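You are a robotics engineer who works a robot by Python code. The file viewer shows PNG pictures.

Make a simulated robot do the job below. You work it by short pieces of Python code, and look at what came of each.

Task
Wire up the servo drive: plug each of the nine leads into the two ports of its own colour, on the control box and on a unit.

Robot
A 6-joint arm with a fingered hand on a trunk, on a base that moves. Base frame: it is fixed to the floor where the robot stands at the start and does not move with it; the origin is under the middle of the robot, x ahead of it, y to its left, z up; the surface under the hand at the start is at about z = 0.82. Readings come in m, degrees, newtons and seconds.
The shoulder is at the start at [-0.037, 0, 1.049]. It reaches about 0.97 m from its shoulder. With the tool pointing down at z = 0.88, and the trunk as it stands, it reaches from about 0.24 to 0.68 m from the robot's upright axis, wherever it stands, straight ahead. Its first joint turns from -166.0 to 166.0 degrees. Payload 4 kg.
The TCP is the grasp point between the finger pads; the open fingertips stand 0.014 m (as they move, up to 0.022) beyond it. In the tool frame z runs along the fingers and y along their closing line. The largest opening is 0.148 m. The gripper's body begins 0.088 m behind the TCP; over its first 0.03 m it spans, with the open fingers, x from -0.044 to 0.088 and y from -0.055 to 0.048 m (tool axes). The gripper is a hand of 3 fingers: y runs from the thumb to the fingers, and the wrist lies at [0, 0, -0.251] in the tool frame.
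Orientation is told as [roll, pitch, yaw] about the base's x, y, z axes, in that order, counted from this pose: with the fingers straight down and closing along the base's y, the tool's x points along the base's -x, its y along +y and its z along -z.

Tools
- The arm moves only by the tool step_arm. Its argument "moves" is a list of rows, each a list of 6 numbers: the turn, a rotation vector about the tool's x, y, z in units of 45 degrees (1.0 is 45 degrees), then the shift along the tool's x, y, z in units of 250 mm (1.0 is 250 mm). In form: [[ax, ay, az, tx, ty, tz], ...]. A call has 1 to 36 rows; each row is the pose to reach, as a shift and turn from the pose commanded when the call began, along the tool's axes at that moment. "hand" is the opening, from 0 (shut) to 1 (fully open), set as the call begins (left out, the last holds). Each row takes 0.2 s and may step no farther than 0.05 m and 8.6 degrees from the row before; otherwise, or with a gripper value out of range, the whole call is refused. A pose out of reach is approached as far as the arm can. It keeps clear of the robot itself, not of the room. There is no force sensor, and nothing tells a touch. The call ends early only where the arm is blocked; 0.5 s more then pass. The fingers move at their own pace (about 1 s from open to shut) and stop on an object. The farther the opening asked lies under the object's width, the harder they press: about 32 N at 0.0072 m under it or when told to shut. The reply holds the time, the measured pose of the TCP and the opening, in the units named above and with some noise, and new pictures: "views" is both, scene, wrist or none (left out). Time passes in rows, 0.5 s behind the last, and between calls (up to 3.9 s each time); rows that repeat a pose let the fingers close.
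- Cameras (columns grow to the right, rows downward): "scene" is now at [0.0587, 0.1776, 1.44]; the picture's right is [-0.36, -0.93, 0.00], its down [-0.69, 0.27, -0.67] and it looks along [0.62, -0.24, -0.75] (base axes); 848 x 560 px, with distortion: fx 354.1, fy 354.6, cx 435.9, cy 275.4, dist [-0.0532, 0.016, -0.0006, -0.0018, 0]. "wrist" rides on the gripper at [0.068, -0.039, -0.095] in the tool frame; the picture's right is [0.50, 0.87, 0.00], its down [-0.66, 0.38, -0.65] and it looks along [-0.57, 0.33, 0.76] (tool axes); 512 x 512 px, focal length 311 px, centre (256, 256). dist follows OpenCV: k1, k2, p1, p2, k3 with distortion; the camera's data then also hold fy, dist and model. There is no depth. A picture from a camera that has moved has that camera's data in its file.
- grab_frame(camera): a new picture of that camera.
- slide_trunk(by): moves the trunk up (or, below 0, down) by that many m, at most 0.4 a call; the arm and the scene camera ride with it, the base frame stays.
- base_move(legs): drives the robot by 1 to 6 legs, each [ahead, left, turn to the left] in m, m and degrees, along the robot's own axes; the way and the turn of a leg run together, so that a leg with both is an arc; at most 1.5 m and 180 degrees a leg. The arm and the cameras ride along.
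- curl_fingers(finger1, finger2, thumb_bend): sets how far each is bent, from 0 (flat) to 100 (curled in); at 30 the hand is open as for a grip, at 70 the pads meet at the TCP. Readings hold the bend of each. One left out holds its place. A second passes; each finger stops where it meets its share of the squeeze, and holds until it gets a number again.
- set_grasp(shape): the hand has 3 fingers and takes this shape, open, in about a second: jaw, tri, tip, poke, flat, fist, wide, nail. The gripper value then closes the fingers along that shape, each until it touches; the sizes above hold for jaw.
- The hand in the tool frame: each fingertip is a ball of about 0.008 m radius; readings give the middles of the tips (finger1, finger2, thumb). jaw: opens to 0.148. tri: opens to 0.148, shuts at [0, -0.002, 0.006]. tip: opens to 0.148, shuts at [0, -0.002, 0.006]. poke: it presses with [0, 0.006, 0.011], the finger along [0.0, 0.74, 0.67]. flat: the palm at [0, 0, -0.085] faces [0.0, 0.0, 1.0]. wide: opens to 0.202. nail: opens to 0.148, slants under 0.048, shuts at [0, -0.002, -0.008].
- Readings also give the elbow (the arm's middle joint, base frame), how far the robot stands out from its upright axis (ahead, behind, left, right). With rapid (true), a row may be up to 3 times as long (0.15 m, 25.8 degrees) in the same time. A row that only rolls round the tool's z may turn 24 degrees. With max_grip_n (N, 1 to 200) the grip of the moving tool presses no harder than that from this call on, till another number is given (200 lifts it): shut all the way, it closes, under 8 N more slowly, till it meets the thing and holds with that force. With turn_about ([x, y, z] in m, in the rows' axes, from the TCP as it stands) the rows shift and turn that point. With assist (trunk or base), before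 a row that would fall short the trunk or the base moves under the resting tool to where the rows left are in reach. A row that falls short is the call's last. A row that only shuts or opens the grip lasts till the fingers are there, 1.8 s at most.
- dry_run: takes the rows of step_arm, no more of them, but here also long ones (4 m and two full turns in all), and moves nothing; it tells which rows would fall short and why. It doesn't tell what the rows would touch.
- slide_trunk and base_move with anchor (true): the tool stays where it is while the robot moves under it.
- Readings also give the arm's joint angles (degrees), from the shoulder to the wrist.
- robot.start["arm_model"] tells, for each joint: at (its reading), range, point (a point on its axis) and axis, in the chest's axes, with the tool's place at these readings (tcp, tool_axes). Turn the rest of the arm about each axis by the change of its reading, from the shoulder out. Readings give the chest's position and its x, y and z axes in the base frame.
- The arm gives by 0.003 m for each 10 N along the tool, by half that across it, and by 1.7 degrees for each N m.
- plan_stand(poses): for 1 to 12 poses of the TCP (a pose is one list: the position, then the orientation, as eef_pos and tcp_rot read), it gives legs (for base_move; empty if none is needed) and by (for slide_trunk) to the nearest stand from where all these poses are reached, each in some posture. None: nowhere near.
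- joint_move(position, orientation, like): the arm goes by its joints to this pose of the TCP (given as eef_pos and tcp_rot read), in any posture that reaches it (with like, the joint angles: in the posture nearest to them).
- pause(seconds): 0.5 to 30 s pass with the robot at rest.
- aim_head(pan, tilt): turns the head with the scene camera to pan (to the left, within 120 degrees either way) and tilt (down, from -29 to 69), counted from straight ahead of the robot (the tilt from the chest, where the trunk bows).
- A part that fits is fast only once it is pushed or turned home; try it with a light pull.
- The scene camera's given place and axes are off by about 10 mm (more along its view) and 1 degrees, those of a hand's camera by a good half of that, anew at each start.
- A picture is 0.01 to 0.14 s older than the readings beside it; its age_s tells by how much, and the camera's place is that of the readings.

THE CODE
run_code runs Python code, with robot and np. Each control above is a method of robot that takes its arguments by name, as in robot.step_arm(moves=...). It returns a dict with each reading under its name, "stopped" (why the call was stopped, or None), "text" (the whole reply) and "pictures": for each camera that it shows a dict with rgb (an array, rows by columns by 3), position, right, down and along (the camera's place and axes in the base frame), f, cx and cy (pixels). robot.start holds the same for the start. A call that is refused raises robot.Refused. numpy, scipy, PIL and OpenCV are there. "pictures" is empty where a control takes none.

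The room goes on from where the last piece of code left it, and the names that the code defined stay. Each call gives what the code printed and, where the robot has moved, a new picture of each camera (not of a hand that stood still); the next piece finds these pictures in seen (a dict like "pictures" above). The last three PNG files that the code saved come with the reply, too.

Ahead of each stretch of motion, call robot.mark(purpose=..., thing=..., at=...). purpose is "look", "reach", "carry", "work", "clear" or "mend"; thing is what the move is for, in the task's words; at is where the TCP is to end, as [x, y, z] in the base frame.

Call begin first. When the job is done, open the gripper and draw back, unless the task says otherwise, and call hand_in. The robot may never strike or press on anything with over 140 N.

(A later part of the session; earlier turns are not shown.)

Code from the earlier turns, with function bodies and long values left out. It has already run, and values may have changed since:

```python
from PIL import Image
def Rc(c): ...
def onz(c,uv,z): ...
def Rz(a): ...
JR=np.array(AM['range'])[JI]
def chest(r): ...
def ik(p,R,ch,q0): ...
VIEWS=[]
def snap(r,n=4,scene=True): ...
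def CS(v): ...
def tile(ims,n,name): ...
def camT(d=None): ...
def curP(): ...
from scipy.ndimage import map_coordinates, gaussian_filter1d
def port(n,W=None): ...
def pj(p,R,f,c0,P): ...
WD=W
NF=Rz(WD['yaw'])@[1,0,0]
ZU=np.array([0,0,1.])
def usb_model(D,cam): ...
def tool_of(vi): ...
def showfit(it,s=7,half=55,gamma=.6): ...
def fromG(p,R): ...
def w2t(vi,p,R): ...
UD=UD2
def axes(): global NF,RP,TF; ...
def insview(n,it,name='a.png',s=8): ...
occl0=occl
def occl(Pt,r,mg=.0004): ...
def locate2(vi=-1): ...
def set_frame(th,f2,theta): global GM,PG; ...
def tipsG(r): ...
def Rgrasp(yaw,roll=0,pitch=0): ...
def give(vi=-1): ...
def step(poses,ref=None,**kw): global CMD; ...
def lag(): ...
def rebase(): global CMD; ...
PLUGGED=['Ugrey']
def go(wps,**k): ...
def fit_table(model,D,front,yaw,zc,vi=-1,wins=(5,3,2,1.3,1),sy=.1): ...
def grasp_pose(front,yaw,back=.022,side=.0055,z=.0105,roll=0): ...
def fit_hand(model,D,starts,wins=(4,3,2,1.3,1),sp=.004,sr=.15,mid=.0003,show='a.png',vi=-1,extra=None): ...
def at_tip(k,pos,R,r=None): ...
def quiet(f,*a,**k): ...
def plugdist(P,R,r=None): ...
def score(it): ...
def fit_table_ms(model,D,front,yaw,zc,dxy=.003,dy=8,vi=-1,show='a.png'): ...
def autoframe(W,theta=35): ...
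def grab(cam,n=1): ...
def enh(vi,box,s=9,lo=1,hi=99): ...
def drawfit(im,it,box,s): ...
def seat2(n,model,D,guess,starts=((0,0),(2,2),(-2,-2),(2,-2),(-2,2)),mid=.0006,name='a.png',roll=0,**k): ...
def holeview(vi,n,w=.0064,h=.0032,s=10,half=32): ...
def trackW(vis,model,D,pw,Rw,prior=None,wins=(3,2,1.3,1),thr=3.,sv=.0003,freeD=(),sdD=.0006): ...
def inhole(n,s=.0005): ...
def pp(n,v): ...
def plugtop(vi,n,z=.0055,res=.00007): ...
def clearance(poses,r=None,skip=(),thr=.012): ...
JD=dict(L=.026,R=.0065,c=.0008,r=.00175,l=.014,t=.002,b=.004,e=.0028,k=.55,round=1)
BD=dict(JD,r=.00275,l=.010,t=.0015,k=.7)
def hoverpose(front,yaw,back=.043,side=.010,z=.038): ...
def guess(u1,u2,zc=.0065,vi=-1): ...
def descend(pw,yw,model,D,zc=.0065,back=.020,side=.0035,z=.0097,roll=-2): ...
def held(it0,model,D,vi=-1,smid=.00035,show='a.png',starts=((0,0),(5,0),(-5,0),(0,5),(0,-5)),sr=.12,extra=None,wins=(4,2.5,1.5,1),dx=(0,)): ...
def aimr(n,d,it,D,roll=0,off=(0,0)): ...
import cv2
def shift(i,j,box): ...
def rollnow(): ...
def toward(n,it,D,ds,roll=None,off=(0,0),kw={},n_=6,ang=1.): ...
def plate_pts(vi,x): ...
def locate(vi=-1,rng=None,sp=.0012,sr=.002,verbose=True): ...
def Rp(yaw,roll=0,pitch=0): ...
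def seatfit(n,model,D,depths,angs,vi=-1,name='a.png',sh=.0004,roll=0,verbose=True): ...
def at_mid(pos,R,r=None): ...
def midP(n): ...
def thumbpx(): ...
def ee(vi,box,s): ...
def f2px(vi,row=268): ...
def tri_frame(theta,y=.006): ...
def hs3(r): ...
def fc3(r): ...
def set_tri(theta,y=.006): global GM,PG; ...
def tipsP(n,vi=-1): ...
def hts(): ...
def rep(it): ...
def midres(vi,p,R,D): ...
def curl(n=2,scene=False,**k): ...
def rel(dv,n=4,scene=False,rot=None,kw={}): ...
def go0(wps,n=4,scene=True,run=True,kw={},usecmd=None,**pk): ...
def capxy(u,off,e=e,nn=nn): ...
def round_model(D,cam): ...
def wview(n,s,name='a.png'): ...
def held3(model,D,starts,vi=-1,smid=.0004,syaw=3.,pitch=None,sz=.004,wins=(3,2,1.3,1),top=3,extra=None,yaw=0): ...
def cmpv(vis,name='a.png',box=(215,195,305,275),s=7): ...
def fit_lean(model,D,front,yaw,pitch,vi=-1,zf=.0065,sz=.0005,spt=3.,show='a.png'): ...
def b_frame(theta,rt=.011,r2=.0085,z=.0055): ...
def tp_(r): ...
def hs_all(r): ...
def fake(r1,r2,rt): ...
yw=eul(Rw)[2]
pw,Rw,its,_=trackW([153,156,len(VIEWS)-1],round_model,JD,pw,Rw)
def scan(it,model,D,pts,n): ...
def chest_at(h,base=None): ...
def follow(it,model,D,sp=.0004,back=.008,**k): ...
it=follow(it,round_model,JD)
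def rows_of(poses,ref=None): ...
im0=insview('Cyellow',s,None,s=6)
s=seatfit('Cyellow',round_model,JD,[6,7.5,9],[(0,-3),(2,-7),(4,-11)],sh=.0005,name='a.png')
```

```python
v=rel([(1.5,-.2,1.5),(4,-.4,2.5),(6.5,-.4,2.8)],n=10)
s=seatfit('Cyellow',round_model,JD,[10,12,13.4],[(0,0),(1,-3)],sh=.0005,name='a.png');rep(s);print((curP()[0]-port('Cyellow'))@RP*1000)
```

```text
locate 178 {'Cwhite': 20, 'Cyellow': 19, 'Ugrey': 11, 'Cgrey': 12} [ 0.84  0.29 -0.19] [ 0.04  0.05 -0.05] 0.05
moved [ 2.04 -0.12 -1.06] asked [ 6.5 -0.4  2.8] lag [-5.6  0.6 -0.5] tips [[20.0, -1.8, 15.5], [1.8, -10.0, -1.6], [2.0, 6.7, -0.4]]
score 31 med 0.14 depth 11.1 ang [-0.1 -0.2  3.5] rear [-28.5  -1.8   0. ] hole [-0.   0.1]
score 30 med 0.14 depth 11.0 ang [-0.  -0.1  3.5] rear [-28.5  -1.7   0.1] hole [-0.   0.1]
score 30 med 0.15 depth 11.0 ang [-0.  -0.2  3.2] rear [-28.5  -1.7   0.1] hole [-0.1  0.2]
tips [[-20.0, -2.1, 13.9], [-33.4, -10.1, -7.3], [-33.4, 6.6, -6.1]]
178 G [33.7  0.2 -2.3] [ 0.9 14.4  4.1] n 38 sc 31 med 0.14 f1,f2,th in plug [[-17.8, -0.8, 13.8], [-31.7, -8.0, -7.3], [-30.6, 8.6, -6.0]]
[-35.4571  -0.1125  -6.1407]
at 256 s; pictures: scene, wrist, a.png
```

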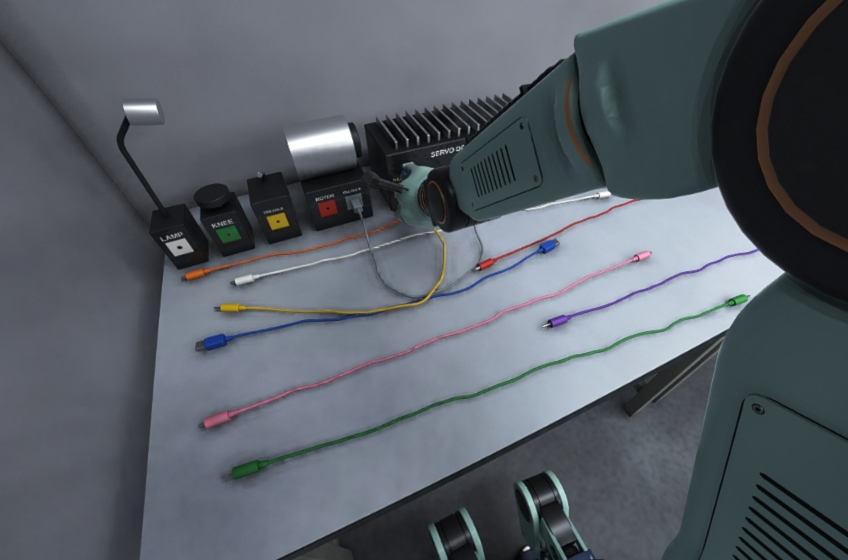

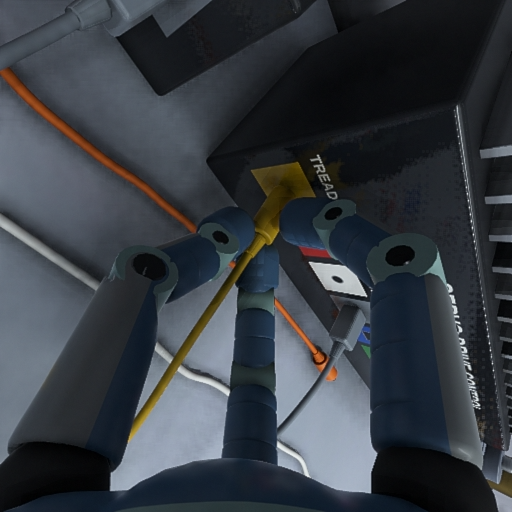

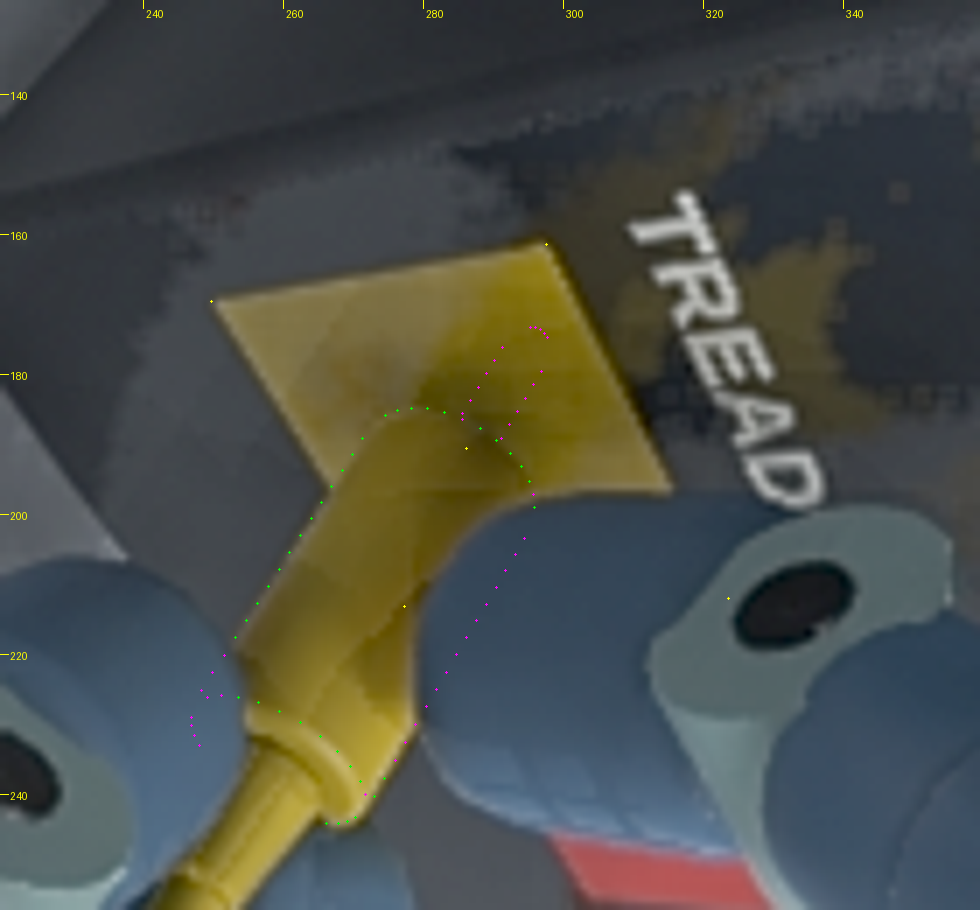

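```python
v=rel([(0,1.2,0),(.5,2,0)],n=10)
s=seatfit('Cyellow',round_model,JD,[10,12,13.4],[(0,0),(2,0)],sh=.0005,name='a.png');rep(s);print((curP()[0]-port('Cyellow'))@RP*1000)
```

```text
locate 179 {'Cwhite': 9, 'Cyellow': 17, 'Ugrey': 12, 'Cgrey': 4} [1.41 0.03 0.39] [ 0.05  0.06 -0.04] 0.05
moved [2.65 1.63 1.19] asked [0.5 2.  0. ] lag [-3.4  0.2  0.7] tips [[15.3, -0.7, 11.0], [-1.0, -8.7, -1.0], [1.3, 8.7, -1.3]]
score 24 med 0.19 depth 11.9 ang [ 0.  -1.  -0.1] rear [-27.7  -0.5  -0.4] hole [-0.5  0.1]
score 23 med 0.19 depth 11.9 ang [ 0.  -1.  -0.1] rear [-27.7  -0.5  -0.4] hole [-0.5  0.1]
score 21 med 0.29 depth 11.5 ang [ 0.  -2.1 -1.3] rear [-28.1   0.5  -0.7] hole [-0.2  0.3]
tips [[-20.8, 0.7, 9.6], [-33.6, -7.2, -6.2], [-31.2, 10.2, -5.9]]
179 G [31.6 -1.8 -3.1] [ 0.1 13.7  0.5] n 29 sc 24 med 0.19 f1,f2,th in plug [[-19.1, 1.2, 9.9], [-32.2, -6.7, -5.7], [-29.7, 10.7, -5.4]]
[-32.8068   1.517   -4.9506]
at 257 s; pictures: scene, wrist, a.png
```

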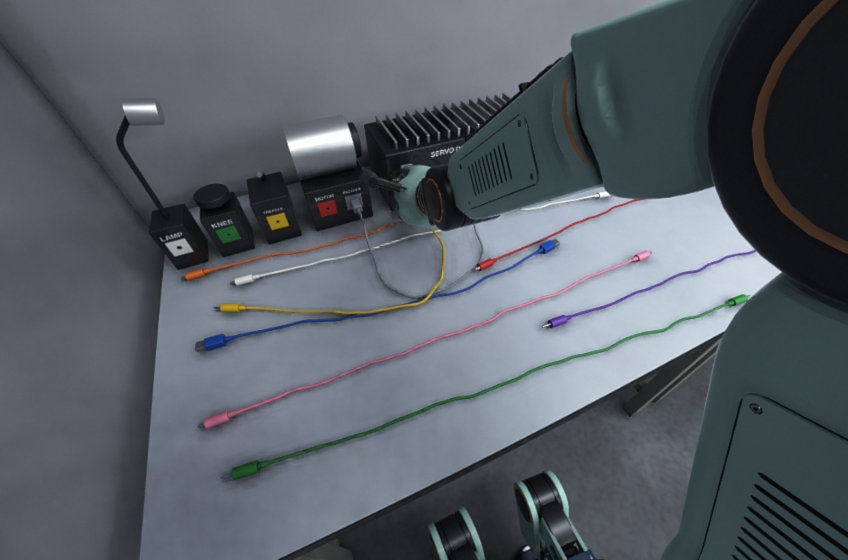

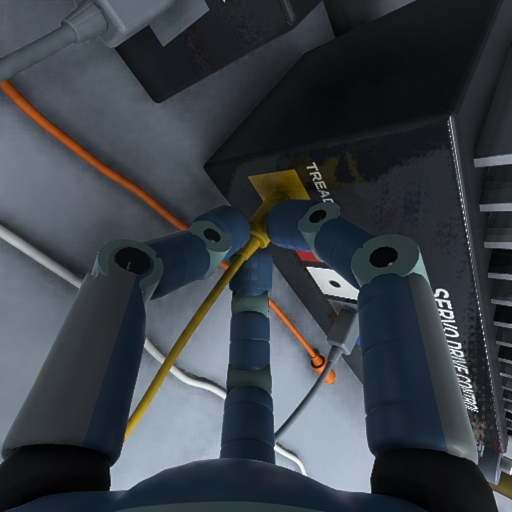

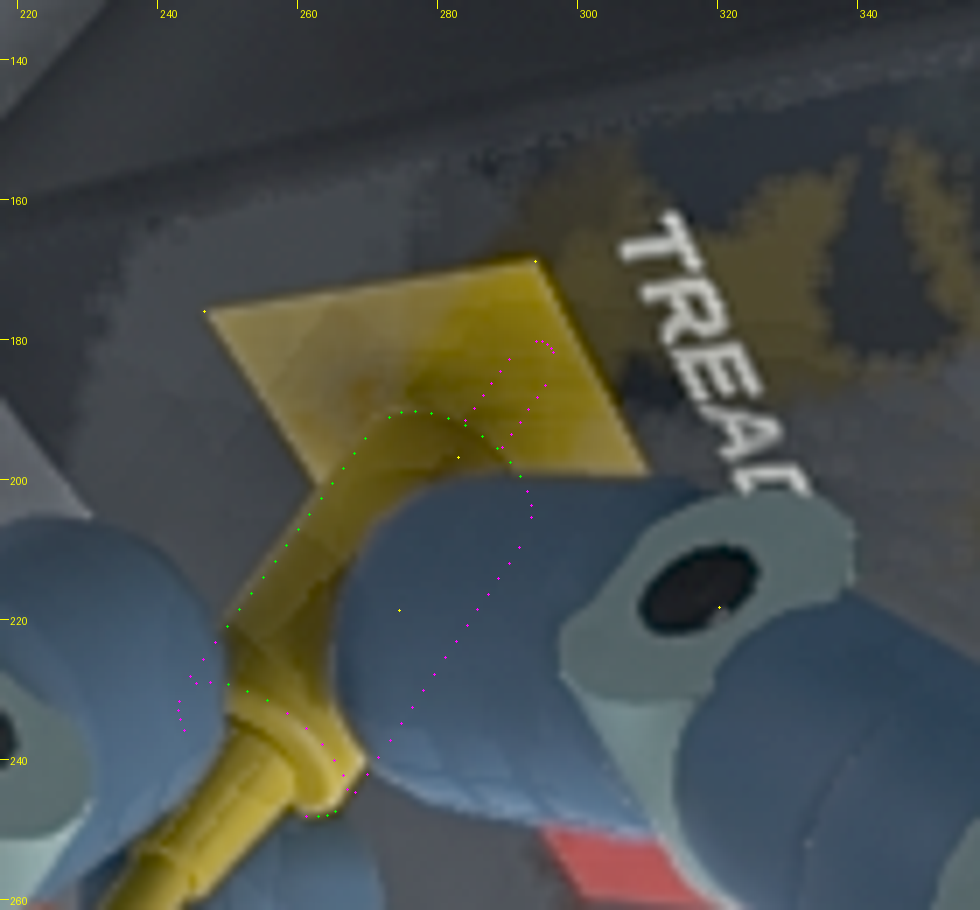

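```python
v=rel([(1.2,-.5,0),(2.3,-.7,0)],n=10)
s=seatfit('Cyellow',round_model,JD,[12,13.4],[(0,0),(0,-2)],sh=.0005,name='a.png');rep(s);print((curP()[0]-port('Cyellow'))@RP*1000)
```

```text
locate 180 {'Cwhite': 14, 'Cyellow': 17, 'Ugrey': 12, 'Cgrey': 9} [ 2.05  1.14 -0.19] [ 0.08  0.03 -0.04] 0.07
moved [ 1.47 -0.1   1.34] asked [ 2.3 -0.7  0. ] lag [-4.3  0.8  2. ] tips [[16.6, -0.1, 10.7], [-1.7, -9.3, -1.4], [1.8, 7.9, -1.5]]
score 27 med 0.18 depth 12.8 ang [-0.   1.1 -1.5] rear [-26.8   0.5   0.8] hole [-0.1  0.3]
score 22 med 0.17 depth 13.0 ang [ 0.  -2.  -0.2] rear [-26.6  -0.2  -0.7] hole [-0.3  0.3]
score 21 med 0.08 depth 12.9 ang [ 0.  -1.5 -0.4] rear [-26.7  -0.1  -0.5] hole [-0.3  0.2]
tips [[-18.0, 1.2, 10.9], [-32.7, -7.9, -5.5], [-29.2, 9.3, -4.6]]
180 G [30.7 -1.3 -4.1] [-0.3 15.9 -1. ] n 32 sc 27 med 0.18 f1,f2,th in plug [[-17.6, 0.9, 10.3], [-31.8, -8.6, -6.3], [-28.7, 8.7, -5.5]]
[-31.3417   1.4162  -3.6098]
at 258 s; pictures: scene, wrist, a.png
```

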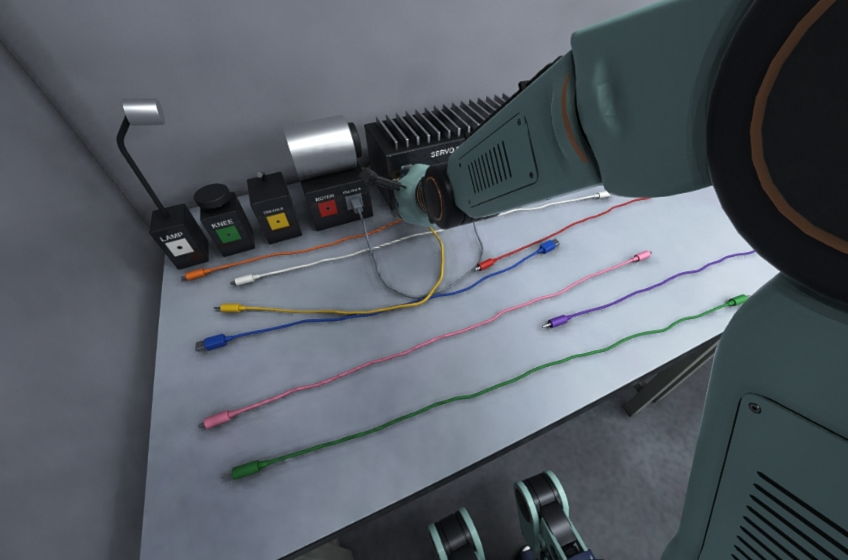

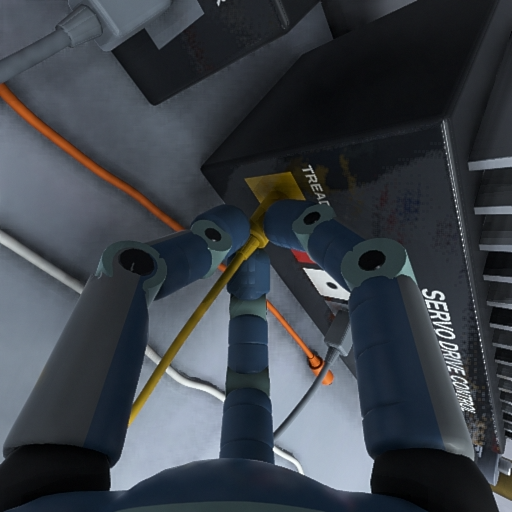

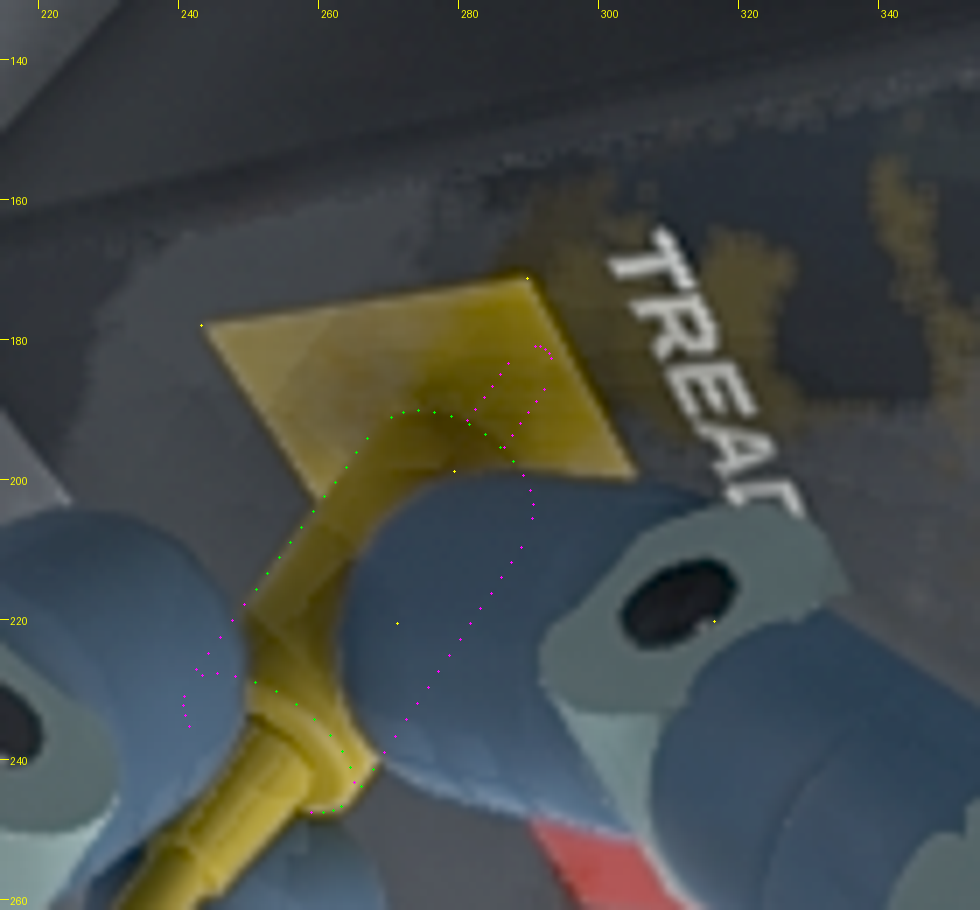

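```python
v=rel([(-2.5,0,0),(-5,0,.5),(-6.3,0,.8)],n=10)
s=seatfit('Cyellow',round_model,JD,[11,12,13.4],[(0,0),(0,-2)],sh=.0005,name='a.png');rep(s);print((curP()[0]-port('Cyellow'))@RP*1000)
```

```text
locate 181 {'Cwhite': 14, 'Cyellow': 17, 'Ugrey': 12, 'Cgrey': 9} [ 1.27 -0.24  0.36] [ 0.04  0.03 -0.01] 0.08
moved [-1.65 -0.27 -0.54] asked [-6.3  0.   0.8] lag [0.4 0.5 0.7] tips [[15.8, 3.6, 12.6], [1.7, -7.6, -2.5], [1.5, 8.6, -0.9]]
score 20 med 0.15 depth 12.2 ang [-0. -2.  0.] rear [-27.3  -0.1  -0.8] hole [-0.1  0.2]
score 20 med 0.15 depth 12.2 ang [ 0. -2. -0.] rear [-27.4  -0.1  -0.8] hole [-0.1  0.2]
score 19 med 0.13 depth 12.4 ang [-0.  -2.6  0.2] rear [-27.1  -0.3  -1.1] hole [-0.2  0.2]
tips [[-20.9, 4.6, 12.1], [-30.8, -6.4, -6.1], [-31.2, 9.7, -4.7]]
181 G [31.9 -1.  -4.1] [ 0.2 12.9  0.6] n 24 sc 20 med 0.15 f1,f2,th in plug [[-19.3, 4.8, 12.7], [-29.8, -6.4, -5.2], [-30.2, 9.9, -3.7]]
[-32.9949   1.1412  -4.1468]
at 259 s; pictures: scene, wrist, a.png
```

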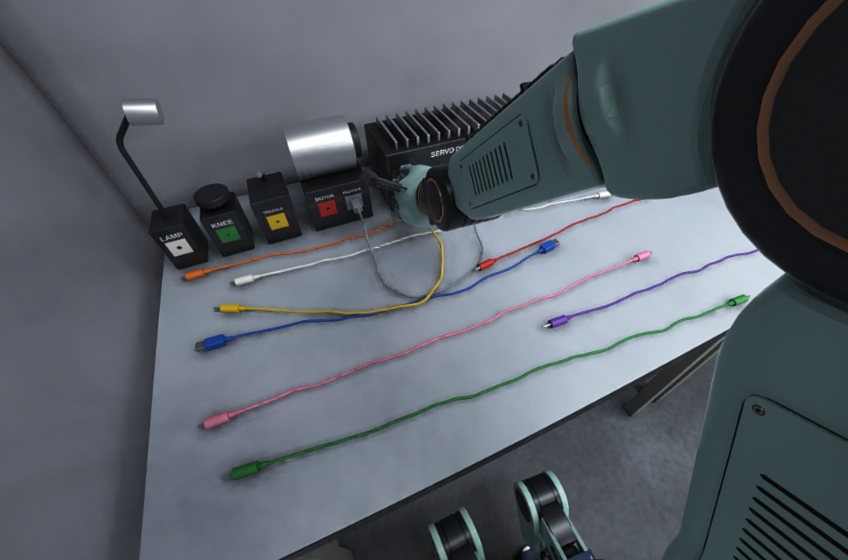

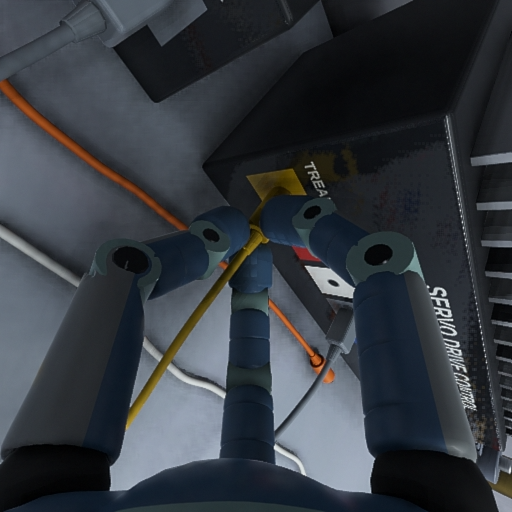

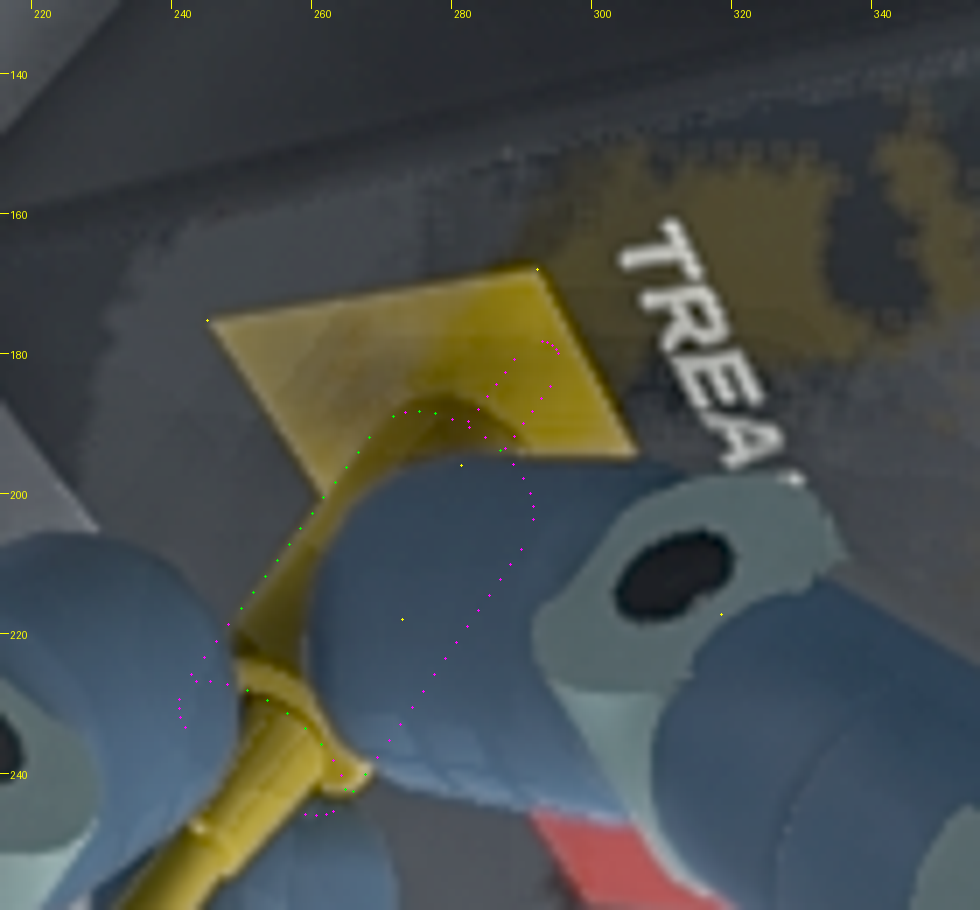

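```python
robot.mark(purpose='clear',thing='yellow lead plug',at=[float(x) for x in pp('Cyellow',(-50,0,30))])
v=curl(finger1=59.5,finger2=63,thumb_bend=63,n=12)
s=seatfit('Cyellow',round_model,JD,[12,13.4,14.5],[(0,0),(0,-2)],sh=.0004,name='a.png');rep(s);print((curP()[0]-port('Cyellow'))@RP*1000)
```

```text
locate 182 {'Cred': 24, 'Cgrey': 17, 'Cyellow': 15, 'Ugrey': 12, 'Cwhite': 43} [0.84 0.11 1.4 ] [ 0.09  0.08 -0.03] 0.13
bend [59.0, 63.0, 63.0] tips [[26.3, 0.2, 21.0], [-4.7, -18.0, -3.9], [-4.3, 18.4, -4.4]] lag [1.1 1.  0.6]
score 40 med 0.15 depth 13.5 ang [-0.   1.7 -0.6] rear [-26.1   0.2   0.9] hole [-0.1  0.1]
score 40 med 0.15 depth 13.5 ang [-0.   1.7 -0.6] rear [-26.1   0.2   0.9] hole [-0.1  0.1]
score 40 med 0.15 depth 13.5 ang [ 0.   1.7 -0.6] rear [-26.1   0.2   0.9] hole [-0.1  0.1]
tips [[-12.3, 1.6, 22.8], [-36.0, -16.3, -9.2], [-35.1, 20.1, -9.6]]
182 G [32.4 -1.4 -4.1] [-0.1 16.6 -0.1] n 45 sc 40 med 0.15 f1,f2,th in plug [[-13.1, 1.6, 22.3], [-35.6, -16.6, -10.4], [-35.1, 19.8, -10.8]]
[-32.2632   1.6483  -4.2238]
at 260 s; pictures: scene, wrist, a.png
```

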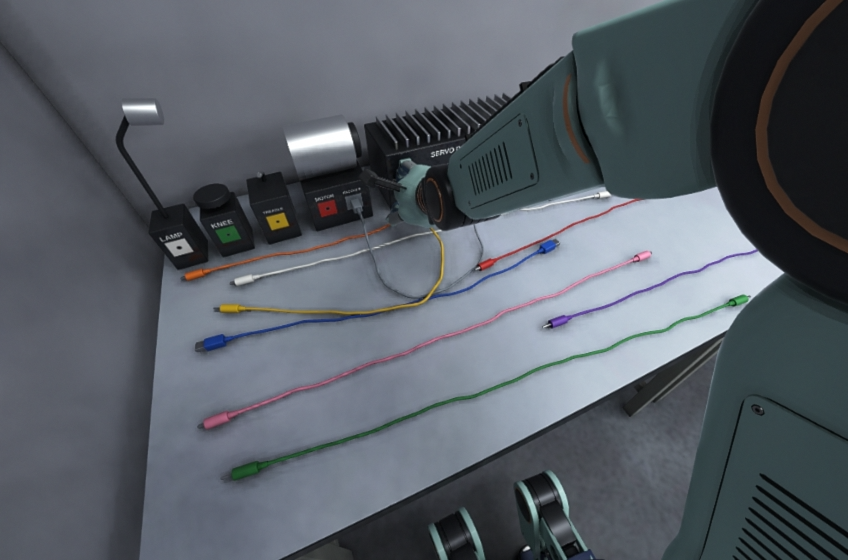

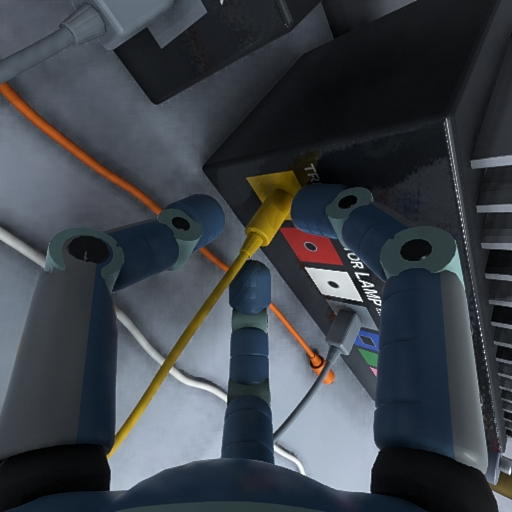

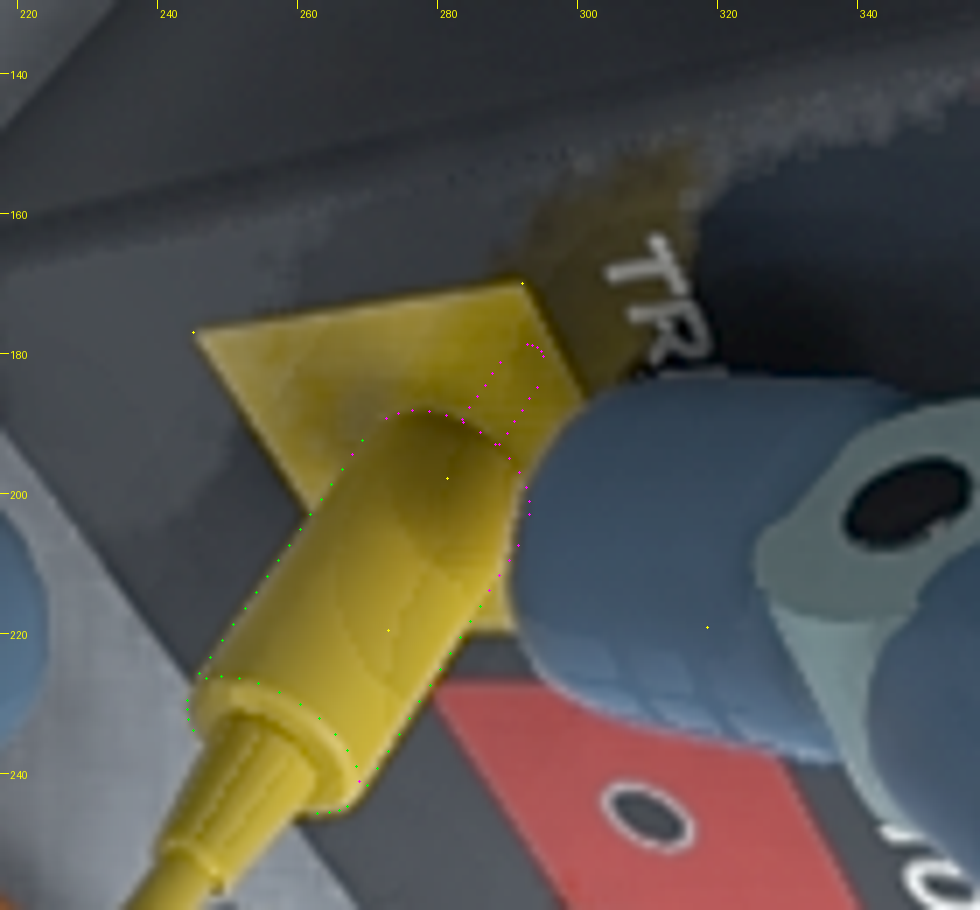

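```python
PLUGGED.append('Cyellow')
def occl(Pt,r,mg=.0004):
    vi=[k for k,w in enumerate(VIEWS) if w['r'] is r][0];tp,tR=tool_of(vi);Pw=tp+Pt@tR.T
    return occl0(Pt,r,mg)|((Pw-port('Cgrey'))@NF>.0005)
PG,GM=b_frame(57,.0097,.0097,.0058)
print(JR)
LOOSE=dict(yellowL=(.68,.405,90),whiteL=(.731,.40,90),whiteR=(.707,-.295,-90),redL=(.629,.02,90),redR=(.68,-.52,-90),blueL=(.625,.445,90),blueR=(.621,-.105,-90),pinkL=(.509,.44,90),pinkR=(.54,-.245,-90),purpleL=(.481,-.027,90),purpleR=(.485,-.58,-90),greenL=(.438,.408,90),greenR=(.415,-.32,-90),orangeL=(.74,.475,90),orangeR=(.76,-.08,-90))
def sols(P,R,ch):
    out=[]
    for q0 in([0,10,100,0,-30,58],[0,10,100,90,50,-30],[0,10,100,-90,50,148],[0,10,100,90,-50,-30],[0,10,100,-90,-50,148]):
        q,e=ik(P-R@PG,R,ch,np.array(q0,float))
        if e<.001 and not any(np.abs(q-o).max()<3 for o in out): out.append(q)
    return [o.round(0).astype(int).tolist() for o in sorted(out,key=lambda q:q[4])]
for h in(-.16,-.04):
    ch=chest(chest_at(h));print('trunk',h)
    for k,(x,y,yw_) in LOOSE.items(): print(' ',k,sols(np.array([x,y-.01*np.sign(yw_),.83]),Rgrasp(yw_),ch))
    for nn in('Uwhite','Ugreen','Uyellow','Ured','Cred','Cwhite','Cblue','Corange','Ublue'): print(' ',nn,sols(pp(nn,(-38,0,-5)),Rp(0,18 if nn=='Uwhite' else 0),ch))
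```

```text
[[-164.  164.]
 [ -84.  118.]
 [   2.  147.]
 [-164.  164.]
 [-115.  115.]
 [-172.  172.]]
trunk -0.16
  yellowL [[-12, 22, 94, -113, -60, 120], [-12, 22, 94, 67, 60, -60]]
  whiteL [[-10, 29, 82, -117, -64, 125], [-10, 29, 82, 63, 64, -55]]
  whiteR [[16, 28, 85, 115, -58, -6]]
  redL [[33, 26, 90, -129, -94, 99], [33, 26, 90, 51, 94, -81]]
  redR [[37, 42, 62, 123, -44, -29], [37, 42, 62, -57, 44, 151]]
  blueL [[-18, 17, 104, -109, -53, 116], [-18, 17, 104, 71, 53, -64]]
  blueR [[-5, 14, 109, 116, -70, 13]]
  pinkL [[-23, 5, 126, -99, -47, 105], [-23, 5, 126, 81, 47, -75]]
  pinkR [[16, 6, 123, 103, -52, 13]]
  purpleL [[48, 18, 110, -139, -96, 82], [48, 18, 110, 41, 96, -98]]
  purpleR [[55, 29, 91, 101, -22, -11], [55, 29, 91, -79, 22, 169]]
  greenL [[-22, -4, 140, -95, -47, 99], [-22, -4, 140, 85, 47, -81]]
  greenR [[37, -1, 138, 82, -36, 23]]
  orangeL [[-17, 33, 74, -117, -59, 132], [-17, 33, 74, 63, 59, -48]]
  orangeR [[-6, 32, 75, 120, -79, -1]]
  Uwhite [[-44, 22, 96, 77, -30, 12]]
  Ugreen [[-41, 19, 99, 84, -36, -9], [-41, 19, 99, -96, 36, 171]]
  Uyellow [[-33, 12, 108, 74, -29, -2]]
  Ured [[-22, 7, 115, 58, -22, 10]]
  Cred [[4, 4, 118, -25, -14, 81], [4, 4, 118, 155, 14, -99]]
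  Cwhite [[9, 5, 117, -41, -17, 96], [9, 5, 117, 139, 17, -84]]
  Cblue [[19, 8, 113, -63, -23, 113], [19, 8, 113, 117, 23, -67]]
  Corange [[35, 18, 100, -85, -35, 129], [35, 18, 100, 95, 35, -51]]
  Ublue [[43, 28, 84, -95, -43, 138], [43, 28, 84, 85, 43, -42]]
trunk -0.04
  yellowL [[-11, 39, 91, -107, -57, 107], [-11, 39, 91, 73, 57, -73]]
  whiteL [[-9, 45, 78, -112, -61, 114], [-9, 45, 78, 68, 61, -66]]
  whiteR [[15, 44, 81, 108, -55, 6]]
  redL [[30, 42, 87, -129, -85, 92], [30, 42, 87, 51, 85, -88]]
  redR [[35, 56, 58, 113, -43, -16], [35, 56, 58, -67, 43, 164]]
  blueL [[-16, 35, 102, -99, -52, 100], [-16, 35, 102, 81, 52, -80]]
  blueR [[-4, 32, 107, 111, -64, 26]]
  pinkL [[-20, 25, 125, -85, -49, 82], [-20, 25, 125, 95, 49, -98]]
  pinkR [[14, 27, 121, 92, -52, 34]]
  purpleL [[43, 34, 109, -137, -83, 76], [43, 34, 109, 43, 83, -104]]
  purpleR [[51, 44, 90, 77, -27, 16]]
  greenL [[-19, 21, 139, -78, -51, 71], [-19, 21, 139, 102, 51, -109]]
  greenR [[32, 22, 137, 64, -46, 51]]
  orangeL [[-16, 48, 71, -112, -57, 121], [-16, 48, 71, 68, 57, -59]]
  orangeR [[-6, 48, 71, 118, -74, 7]]
  Uwhite [[-40, 37, 95, 54, -31, 38]]
  Ugreen [[-37, 34, 99, 64, -36, 14]]
  Uyellow [[-29, 29, 108, 50, -33, 26]]
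  Ured [[-19, 25, 115, 31, -31, 38]]
  Cred [[3, 23, 118, -11, -30, 67]]
  Cwhite [[8, 24, 117, -20, -30, 73], [8, 24, 117, 160, 30, -107]]
  Cblue [[17, 26, 113, -36, -31, 84], [17, 26, 113, 144, 31, -96]]
  Corange [[32, 33, 99, -65, -35, 105], [31, 33, 99, 115, 35, -75]]
  Ublue [[40, 41, 84, -81, -39, 120], [40, 42, 84, 99, 39, -60]]
at 260 s; pictures: none, as the robot has not moved
```

```python
rebase()
P,R=curP()
robot.mark(purpose='clear',thing='yellow lead plug',at=[float(x) for x in P-NF*.035+ZU*.15])
v=go([(P+ZU*.016-NF*.004,R),(P+ZU*.035-NF*.03,R)],vmax=.014,n=1,scene=False,skip=('Cyellow',))
r=robot.slide_trunk(by=.12);v=snap(r,4,True);locate();rebase();print(r['text'])
Image.fromarray(v['s']['rgb']).resize((1696,1120),Image.LANCZOS).save('a.png')
```

```text
clearance mm: {'unit': (4.6, 'f1tip', 0)}
6 rows; q min [ -2.  -3. 116.   1.  -9.  57.] max [ -2.   4. 119.   2.  -5.  58.] err 0.0
locate 183 {'Cyellow': 28, 'Cred': 23, 'Ugrey': 13, 'Cwhite': 27} [-0.21  1.29  0.8 ] [ 0.07  0.05 -0.04] 0.1
miss mm [-1.  -1.  -0.6] deg [ 0.  -0.1  0. ] lag [-1.  -1.  -0.6] bend [59.0, 63.0, 63.0] tips [[19.0, 0.2, 27.7], [-3.3, -18.0, -5.1], [-2.8, 18.4, -5.5]]
locate 184 {} [0. 0. 0.] [0. 0. 0.] None
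clock: 263.7
eef_pos: [0.7521, 0.0983, 1.0238]
tcp_rot: [35.3, 45.1, -132.9]
finger_gap: 0.0281
shape: fingers
bend: [59.0, 63.0, 63.0]
fingertips: [[0.025, 0.0142, 0.0066], [-0.0185, 0.0101, 0.0058], [-0.0003, -0.0214, 0.0064]]
joint angles: [-1.9, 3.2, 0.0, 116.3, -1.5, -5.5, 60.9]
elbow: [0.2606, 0.0822, 1.364]
trunk travel left (down, up): [-0.16, 0.157]
robot x, y, heading: [0.1661, 0.079, -0.2]
stands out: [0.614, 0.315, 0.356, 0.26]
chest position: [0.1007, 0.0807, 1.0153]
chest axes: [[0.9813, -0.0056, -0.1924], [0.0057, 1.0, 0.0], [0.1924, -0.0011, 0.9813]]
head pan, tilt: [-21.4, 48.2]
at 264 s; pictures: scene, wrist, a.png
```

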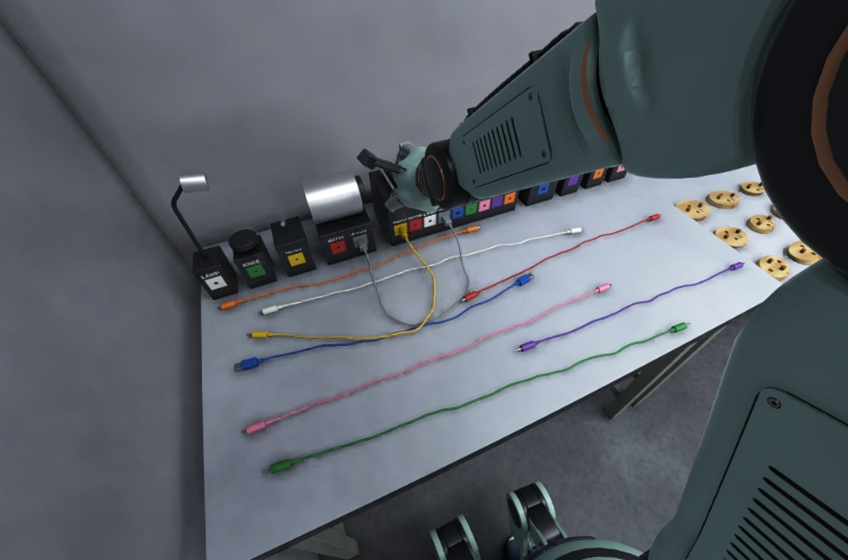

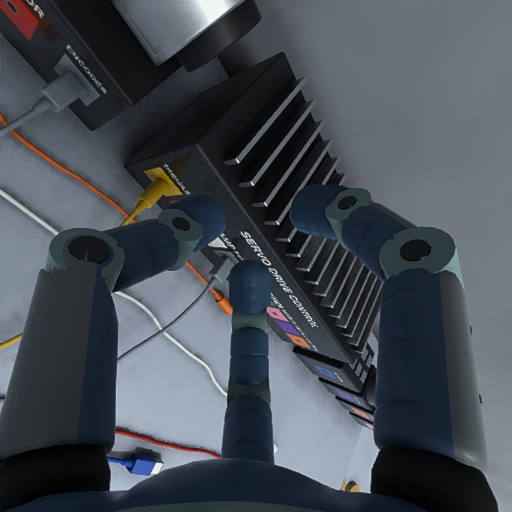

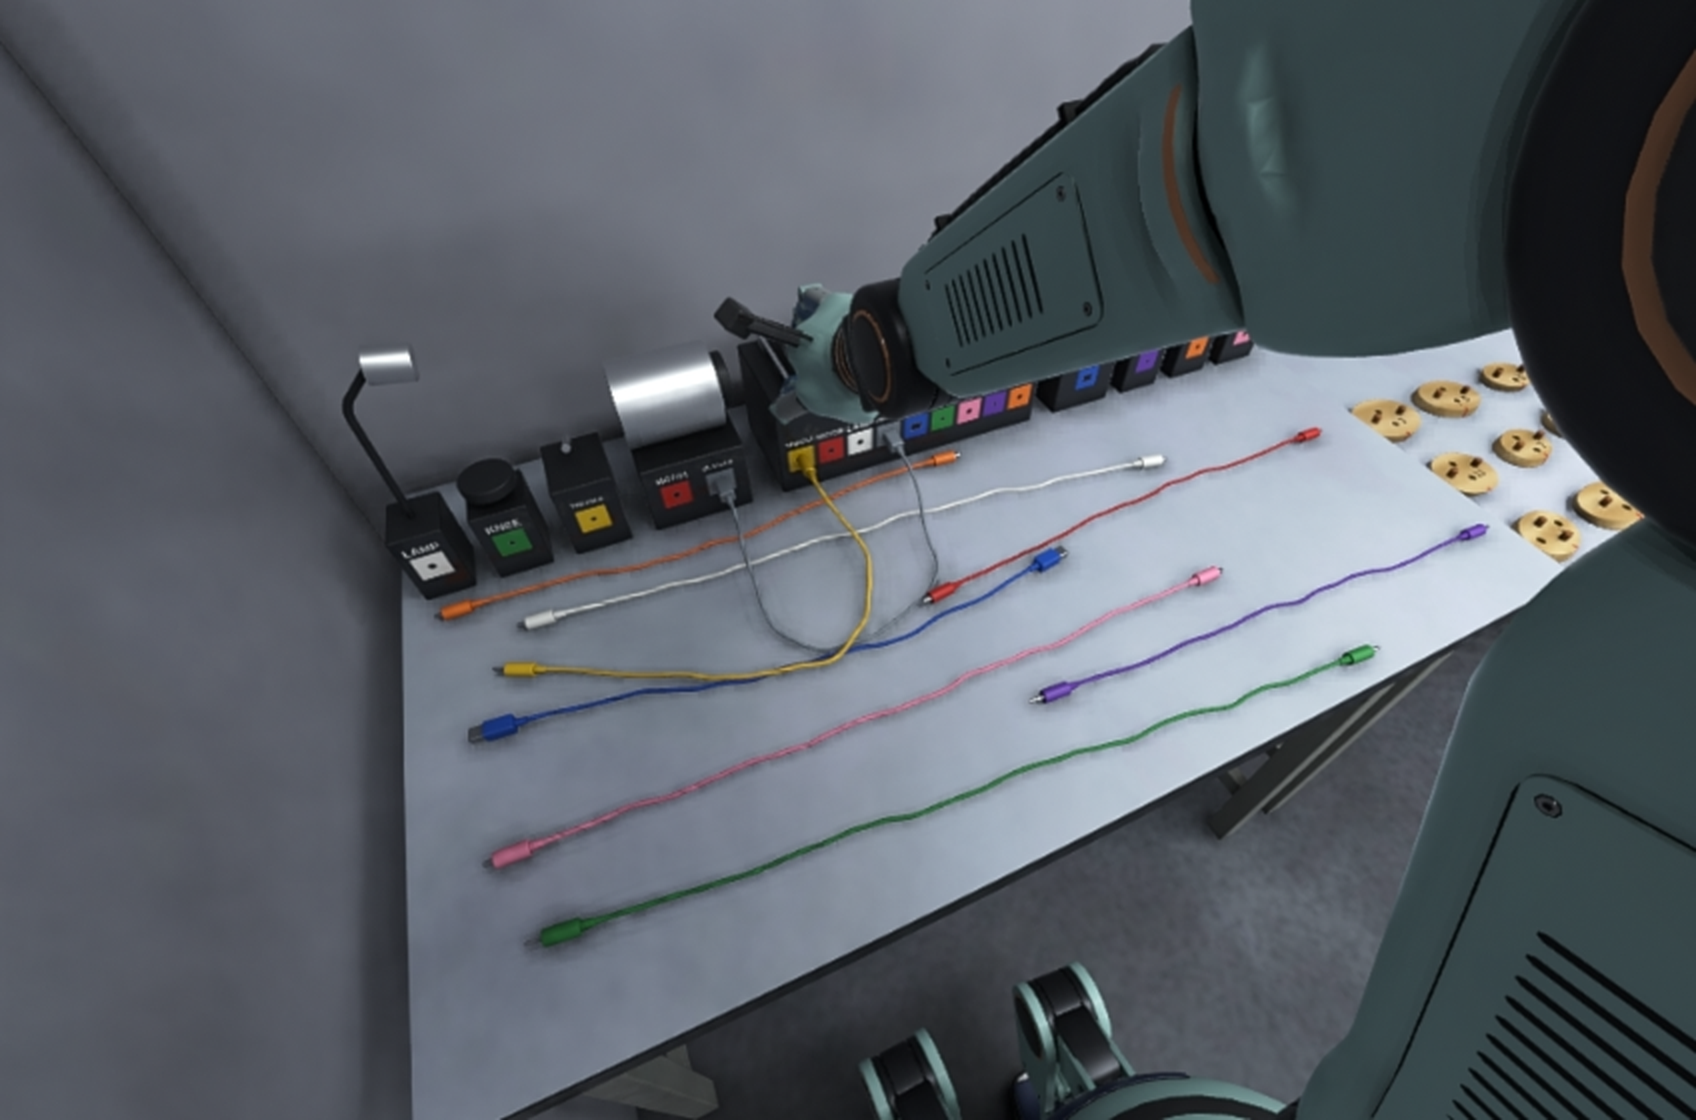

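```python
def sguess(rear,front,vi=-1,k=2.):
    a=onz(CS(VIEWS[vi]),(np.array([rear,front])+.5)/k-.5,WD['zt']+.008);d=a[1]-a[0];m=a.mean(0);u=d/np.linalg.norm(d)
    return (m+u*.013)[:2].round(4),round(float(np.degrees(np.arctan2(d[1],d[0]))),1)
PX=dict(yellowL=((535,669),(503,669)),whiteL=((553,617),(525,623)),orangeL=((470,607),(442,613)),blueL=((515,722),(485,730)),pinkL=((529,850),(493,859)),greenL=((580,927),(542,937)),redL=((951,589),(931,597)),purpleL=((1067,688),(1043,696)),blueR=((1036,565),(1057,554)),pinkR=((1198,578),(1218,572)),greenR=((1346,658),(1372,651)),whiteR=((1141,463),(1162,461)),redR=((1299,436),(1316,433)),purpleR=((1462,535),(1482,530)),orangeR=((933,459),(952,457)))
LOOSE={k:sguess(*p) for k,p in PX.items()};print(LOOSE)
def kind(c): return (usb_model,UD,UD['H']/2) if c in('blue','grey') else (round_model,JD if c in('yellow','green','purple') else BD,.0065)
def search(model,D,front,yaw,zc,vi=-1,rng=.012,dy=24,show='a.png'):
    vi%=len(VIEWS);img=255*(VIEWS[vi]['w']['rgb']/255.)**.7;img=cv2.GaussianBlur(img,(0,0),1.);ct=camT();o=ct['position'];RC=Rc(ct);tp,tR=tool_of(vi);C=[]
    g=np.arange(-rng,rng+1e-6,.001);dd=np.array([(a,b,0) for a in g for b in g])@tR
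    sm=lambda X:np.stack([map_coordinates(img[...,j],[X[...,1],X[...,0]],order=1,mode='nearest') for j in range(3)],-1)
    for da in np.arange(-dy,dy+1,4):
        p,R=w2t(vi,np.array([front[0],front[1],WD['zt']+zc]),Rz(yaw+da));P,T=model(D,R.T@(o-p));P=p+P@R.T;T=T@R.T
        u=pj(o,RC,ct['f'],256.,P);t=pj(o,RC,ct['f'],256.,P+T*1e-4)-u;t/=np.linalg.norm(t,axis=1)[:,None];nn=np.c_[t[:,1],-t[:,0]]
        A=(P[None]+dd[:,None]).reshape(-1,3);U=pj(o,RC,ct['f'],256.,A);ok=~occl0(A,VIEWS[vi]['r'],.001);N=np.tile(nn,(len(dd),1));Tt=np.tile(t,(len(dd),1))
        e=np.linalg.norm(sm(U+N*1.6)-sm(U-N*1.6),axis=1)-.7*np.linalg.norm(sm(U+Tt*1.6)-sm(U-Tt*1.6),axis=1)
        sc=(np.clip(e,0,30)*ok).reshape(len(dd),-1).sum(1)/30
        for j in np.argsort(-sc)[:2]: C.append((sc[j],front[0]+(tR@dd[j])[0],front[1]+(tR@dd[j])[1],yaw+da))
    C.sort(reverse=True);B=[]
    for s_,x,y,a in C[:5]:
        pw,yw,it=quiet(fit_table,model,D,(x,y),a,zc,vi=vi,wins=(3,2,1.3,1));B.append((score(it),len(B),pw,yw,it))
    _,_,pw,yw,it=max(B,key=lambda b:b[0]);print('found',pw.round(4),yw,'off guess',((pw[:2]-front)*1000).round(1),round(yw-yaw,1),'scores',[round(b[0]) for b in B],'med',np.median(abs(it['e'])).round(2))
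    if show: showfit(it,s=6,half=65).save(show)
    return pw,yw,it
def pickpose(front,yaw,back=.0202,z=.0107): return np.array([front[0],front[1],WD['zt']+z])-Rz(yaw)[:,0]*back,Rgrasp(yaw)
# how much of the plug shows from candidate hover places
ct=camT();rr=fake(23,19.4,19.4)
for h in(.028,.034):
  for bk in(.02,.028,.036):
    o=[]
    for sd in(-.008,0,.008):
        p,R=fromG(np.array([bk,-sd,.0065-h]),np.eye(3));P,T=round_model(JD,R.T@(ct['position']-p));o.append(int((~occl0(p+P@R.T,rr,.0004)).sum()))
    print(h,bk,o,len(P))
```

```text
{'yellowL': (array([0.6819, 0.4325]), 69.1), 'whiteL': (array([0.7291, 0.4116]), 84.7), 'orangeL': (array([0.771 , 0.4875]), 85.2), 'blueL': (array([0.6239, 0.4524]), 87.0), 'pinkL': (array([0.508 , 0.4501]), 84.2), 'greenL': (array([0.4386, 0.42  ]), 83.9), 'redL': (array([0.6166, 0.0374]), 94.7), 'purpleL': (array([ 0.4796, -0.0096]), 87.7), 'blueR': (array([ 0.6197, -0.1089]), -79.8), 'pinkR': (array([ 0.5374, -0.2542]), -92.9), 'greenR': (array([ 0.4031, -0.3266]), -97.0), 'whiteR': (array([ 0.7011, -0.3053]), -103.2), 'redR': (array([ 0.6744, -0.5253]), -97.3), 'purpleR': (array([ 0.4754, -0.5756]), -96.2), 'orangeR': (array([ 0.7968, -0.076 ]), -102.2)}
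0.028 0.02 [41, 55, 70] 81
0.028 0.028 [44, 56, 69] 81
0.028 0.036 [54, 62, 67] 81
0.034 0.02 [29, 41, 63] 81
0.034 0.028 [40, 49, 61] 81
0.034 0.036 [51, 49, 61] 81
at 264 s; pictures: none, as the robot has not moved
```

```python
def hover(key,via=(),show='a.png',side=.008,h=.029,back=.024,rng=.012,**k):
    global KEY,MODEL,DIM,ZC,pw,yw,it
    KEY=key;MODEL,DIM,ZC=kind(key[:-1]);f,y=LOOSE[key]
    P,R=pickpose(f,y,back,h);P=P+Rz(y)[:,1]*side
    robot.mark(purpose='reach',thing=key[:-1]+' lead plug',at=[float(x) for x in pickpose(f,y)[0]])
    v=go(list(via)+[(P+[0,0,.018]-Rz(y)[:,0]*.006,R),(P,R)],n=6,scene=False,**k)
    pw,yw,it=search(MODEL,DIM,f,y,ZC,show=show,rng=rng)
hover('yellowL',via=[(np.array([.70,.16,.96]),Rgrasp(10)),(np.array([.675,.30,.91]),Rgrasp(45))],wmax=7.5)
```

```text
clearance mm: {}
13 rows; q min [-17.   3. 109. -79. -41.  62.] max [ -3.  29. 131.  -3.  -7.  97.] err 0.0
locate 185 {} [0. 0. 0.] [0. 0. 0.] None
miss mm [-0.1 -1.6 -0.3] deg [-0.1  0.4 -0.1] lag [-0.1 -1.6 -0.3] bend [59.0, 63.0, 63.0] tips [[19.0, 0.2, 27.7], [-3.3, -18.0, -5.1], [-2.8, 18.4, -5.5]]
found [0.6833 0.4315 0.8275] 68.8 off guess [ 1.4 -1. ] -0.3 scores [56, 56, 56, 56, 56] med 0.23
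at 267 s; pictures: scene, wrist, a.png
```

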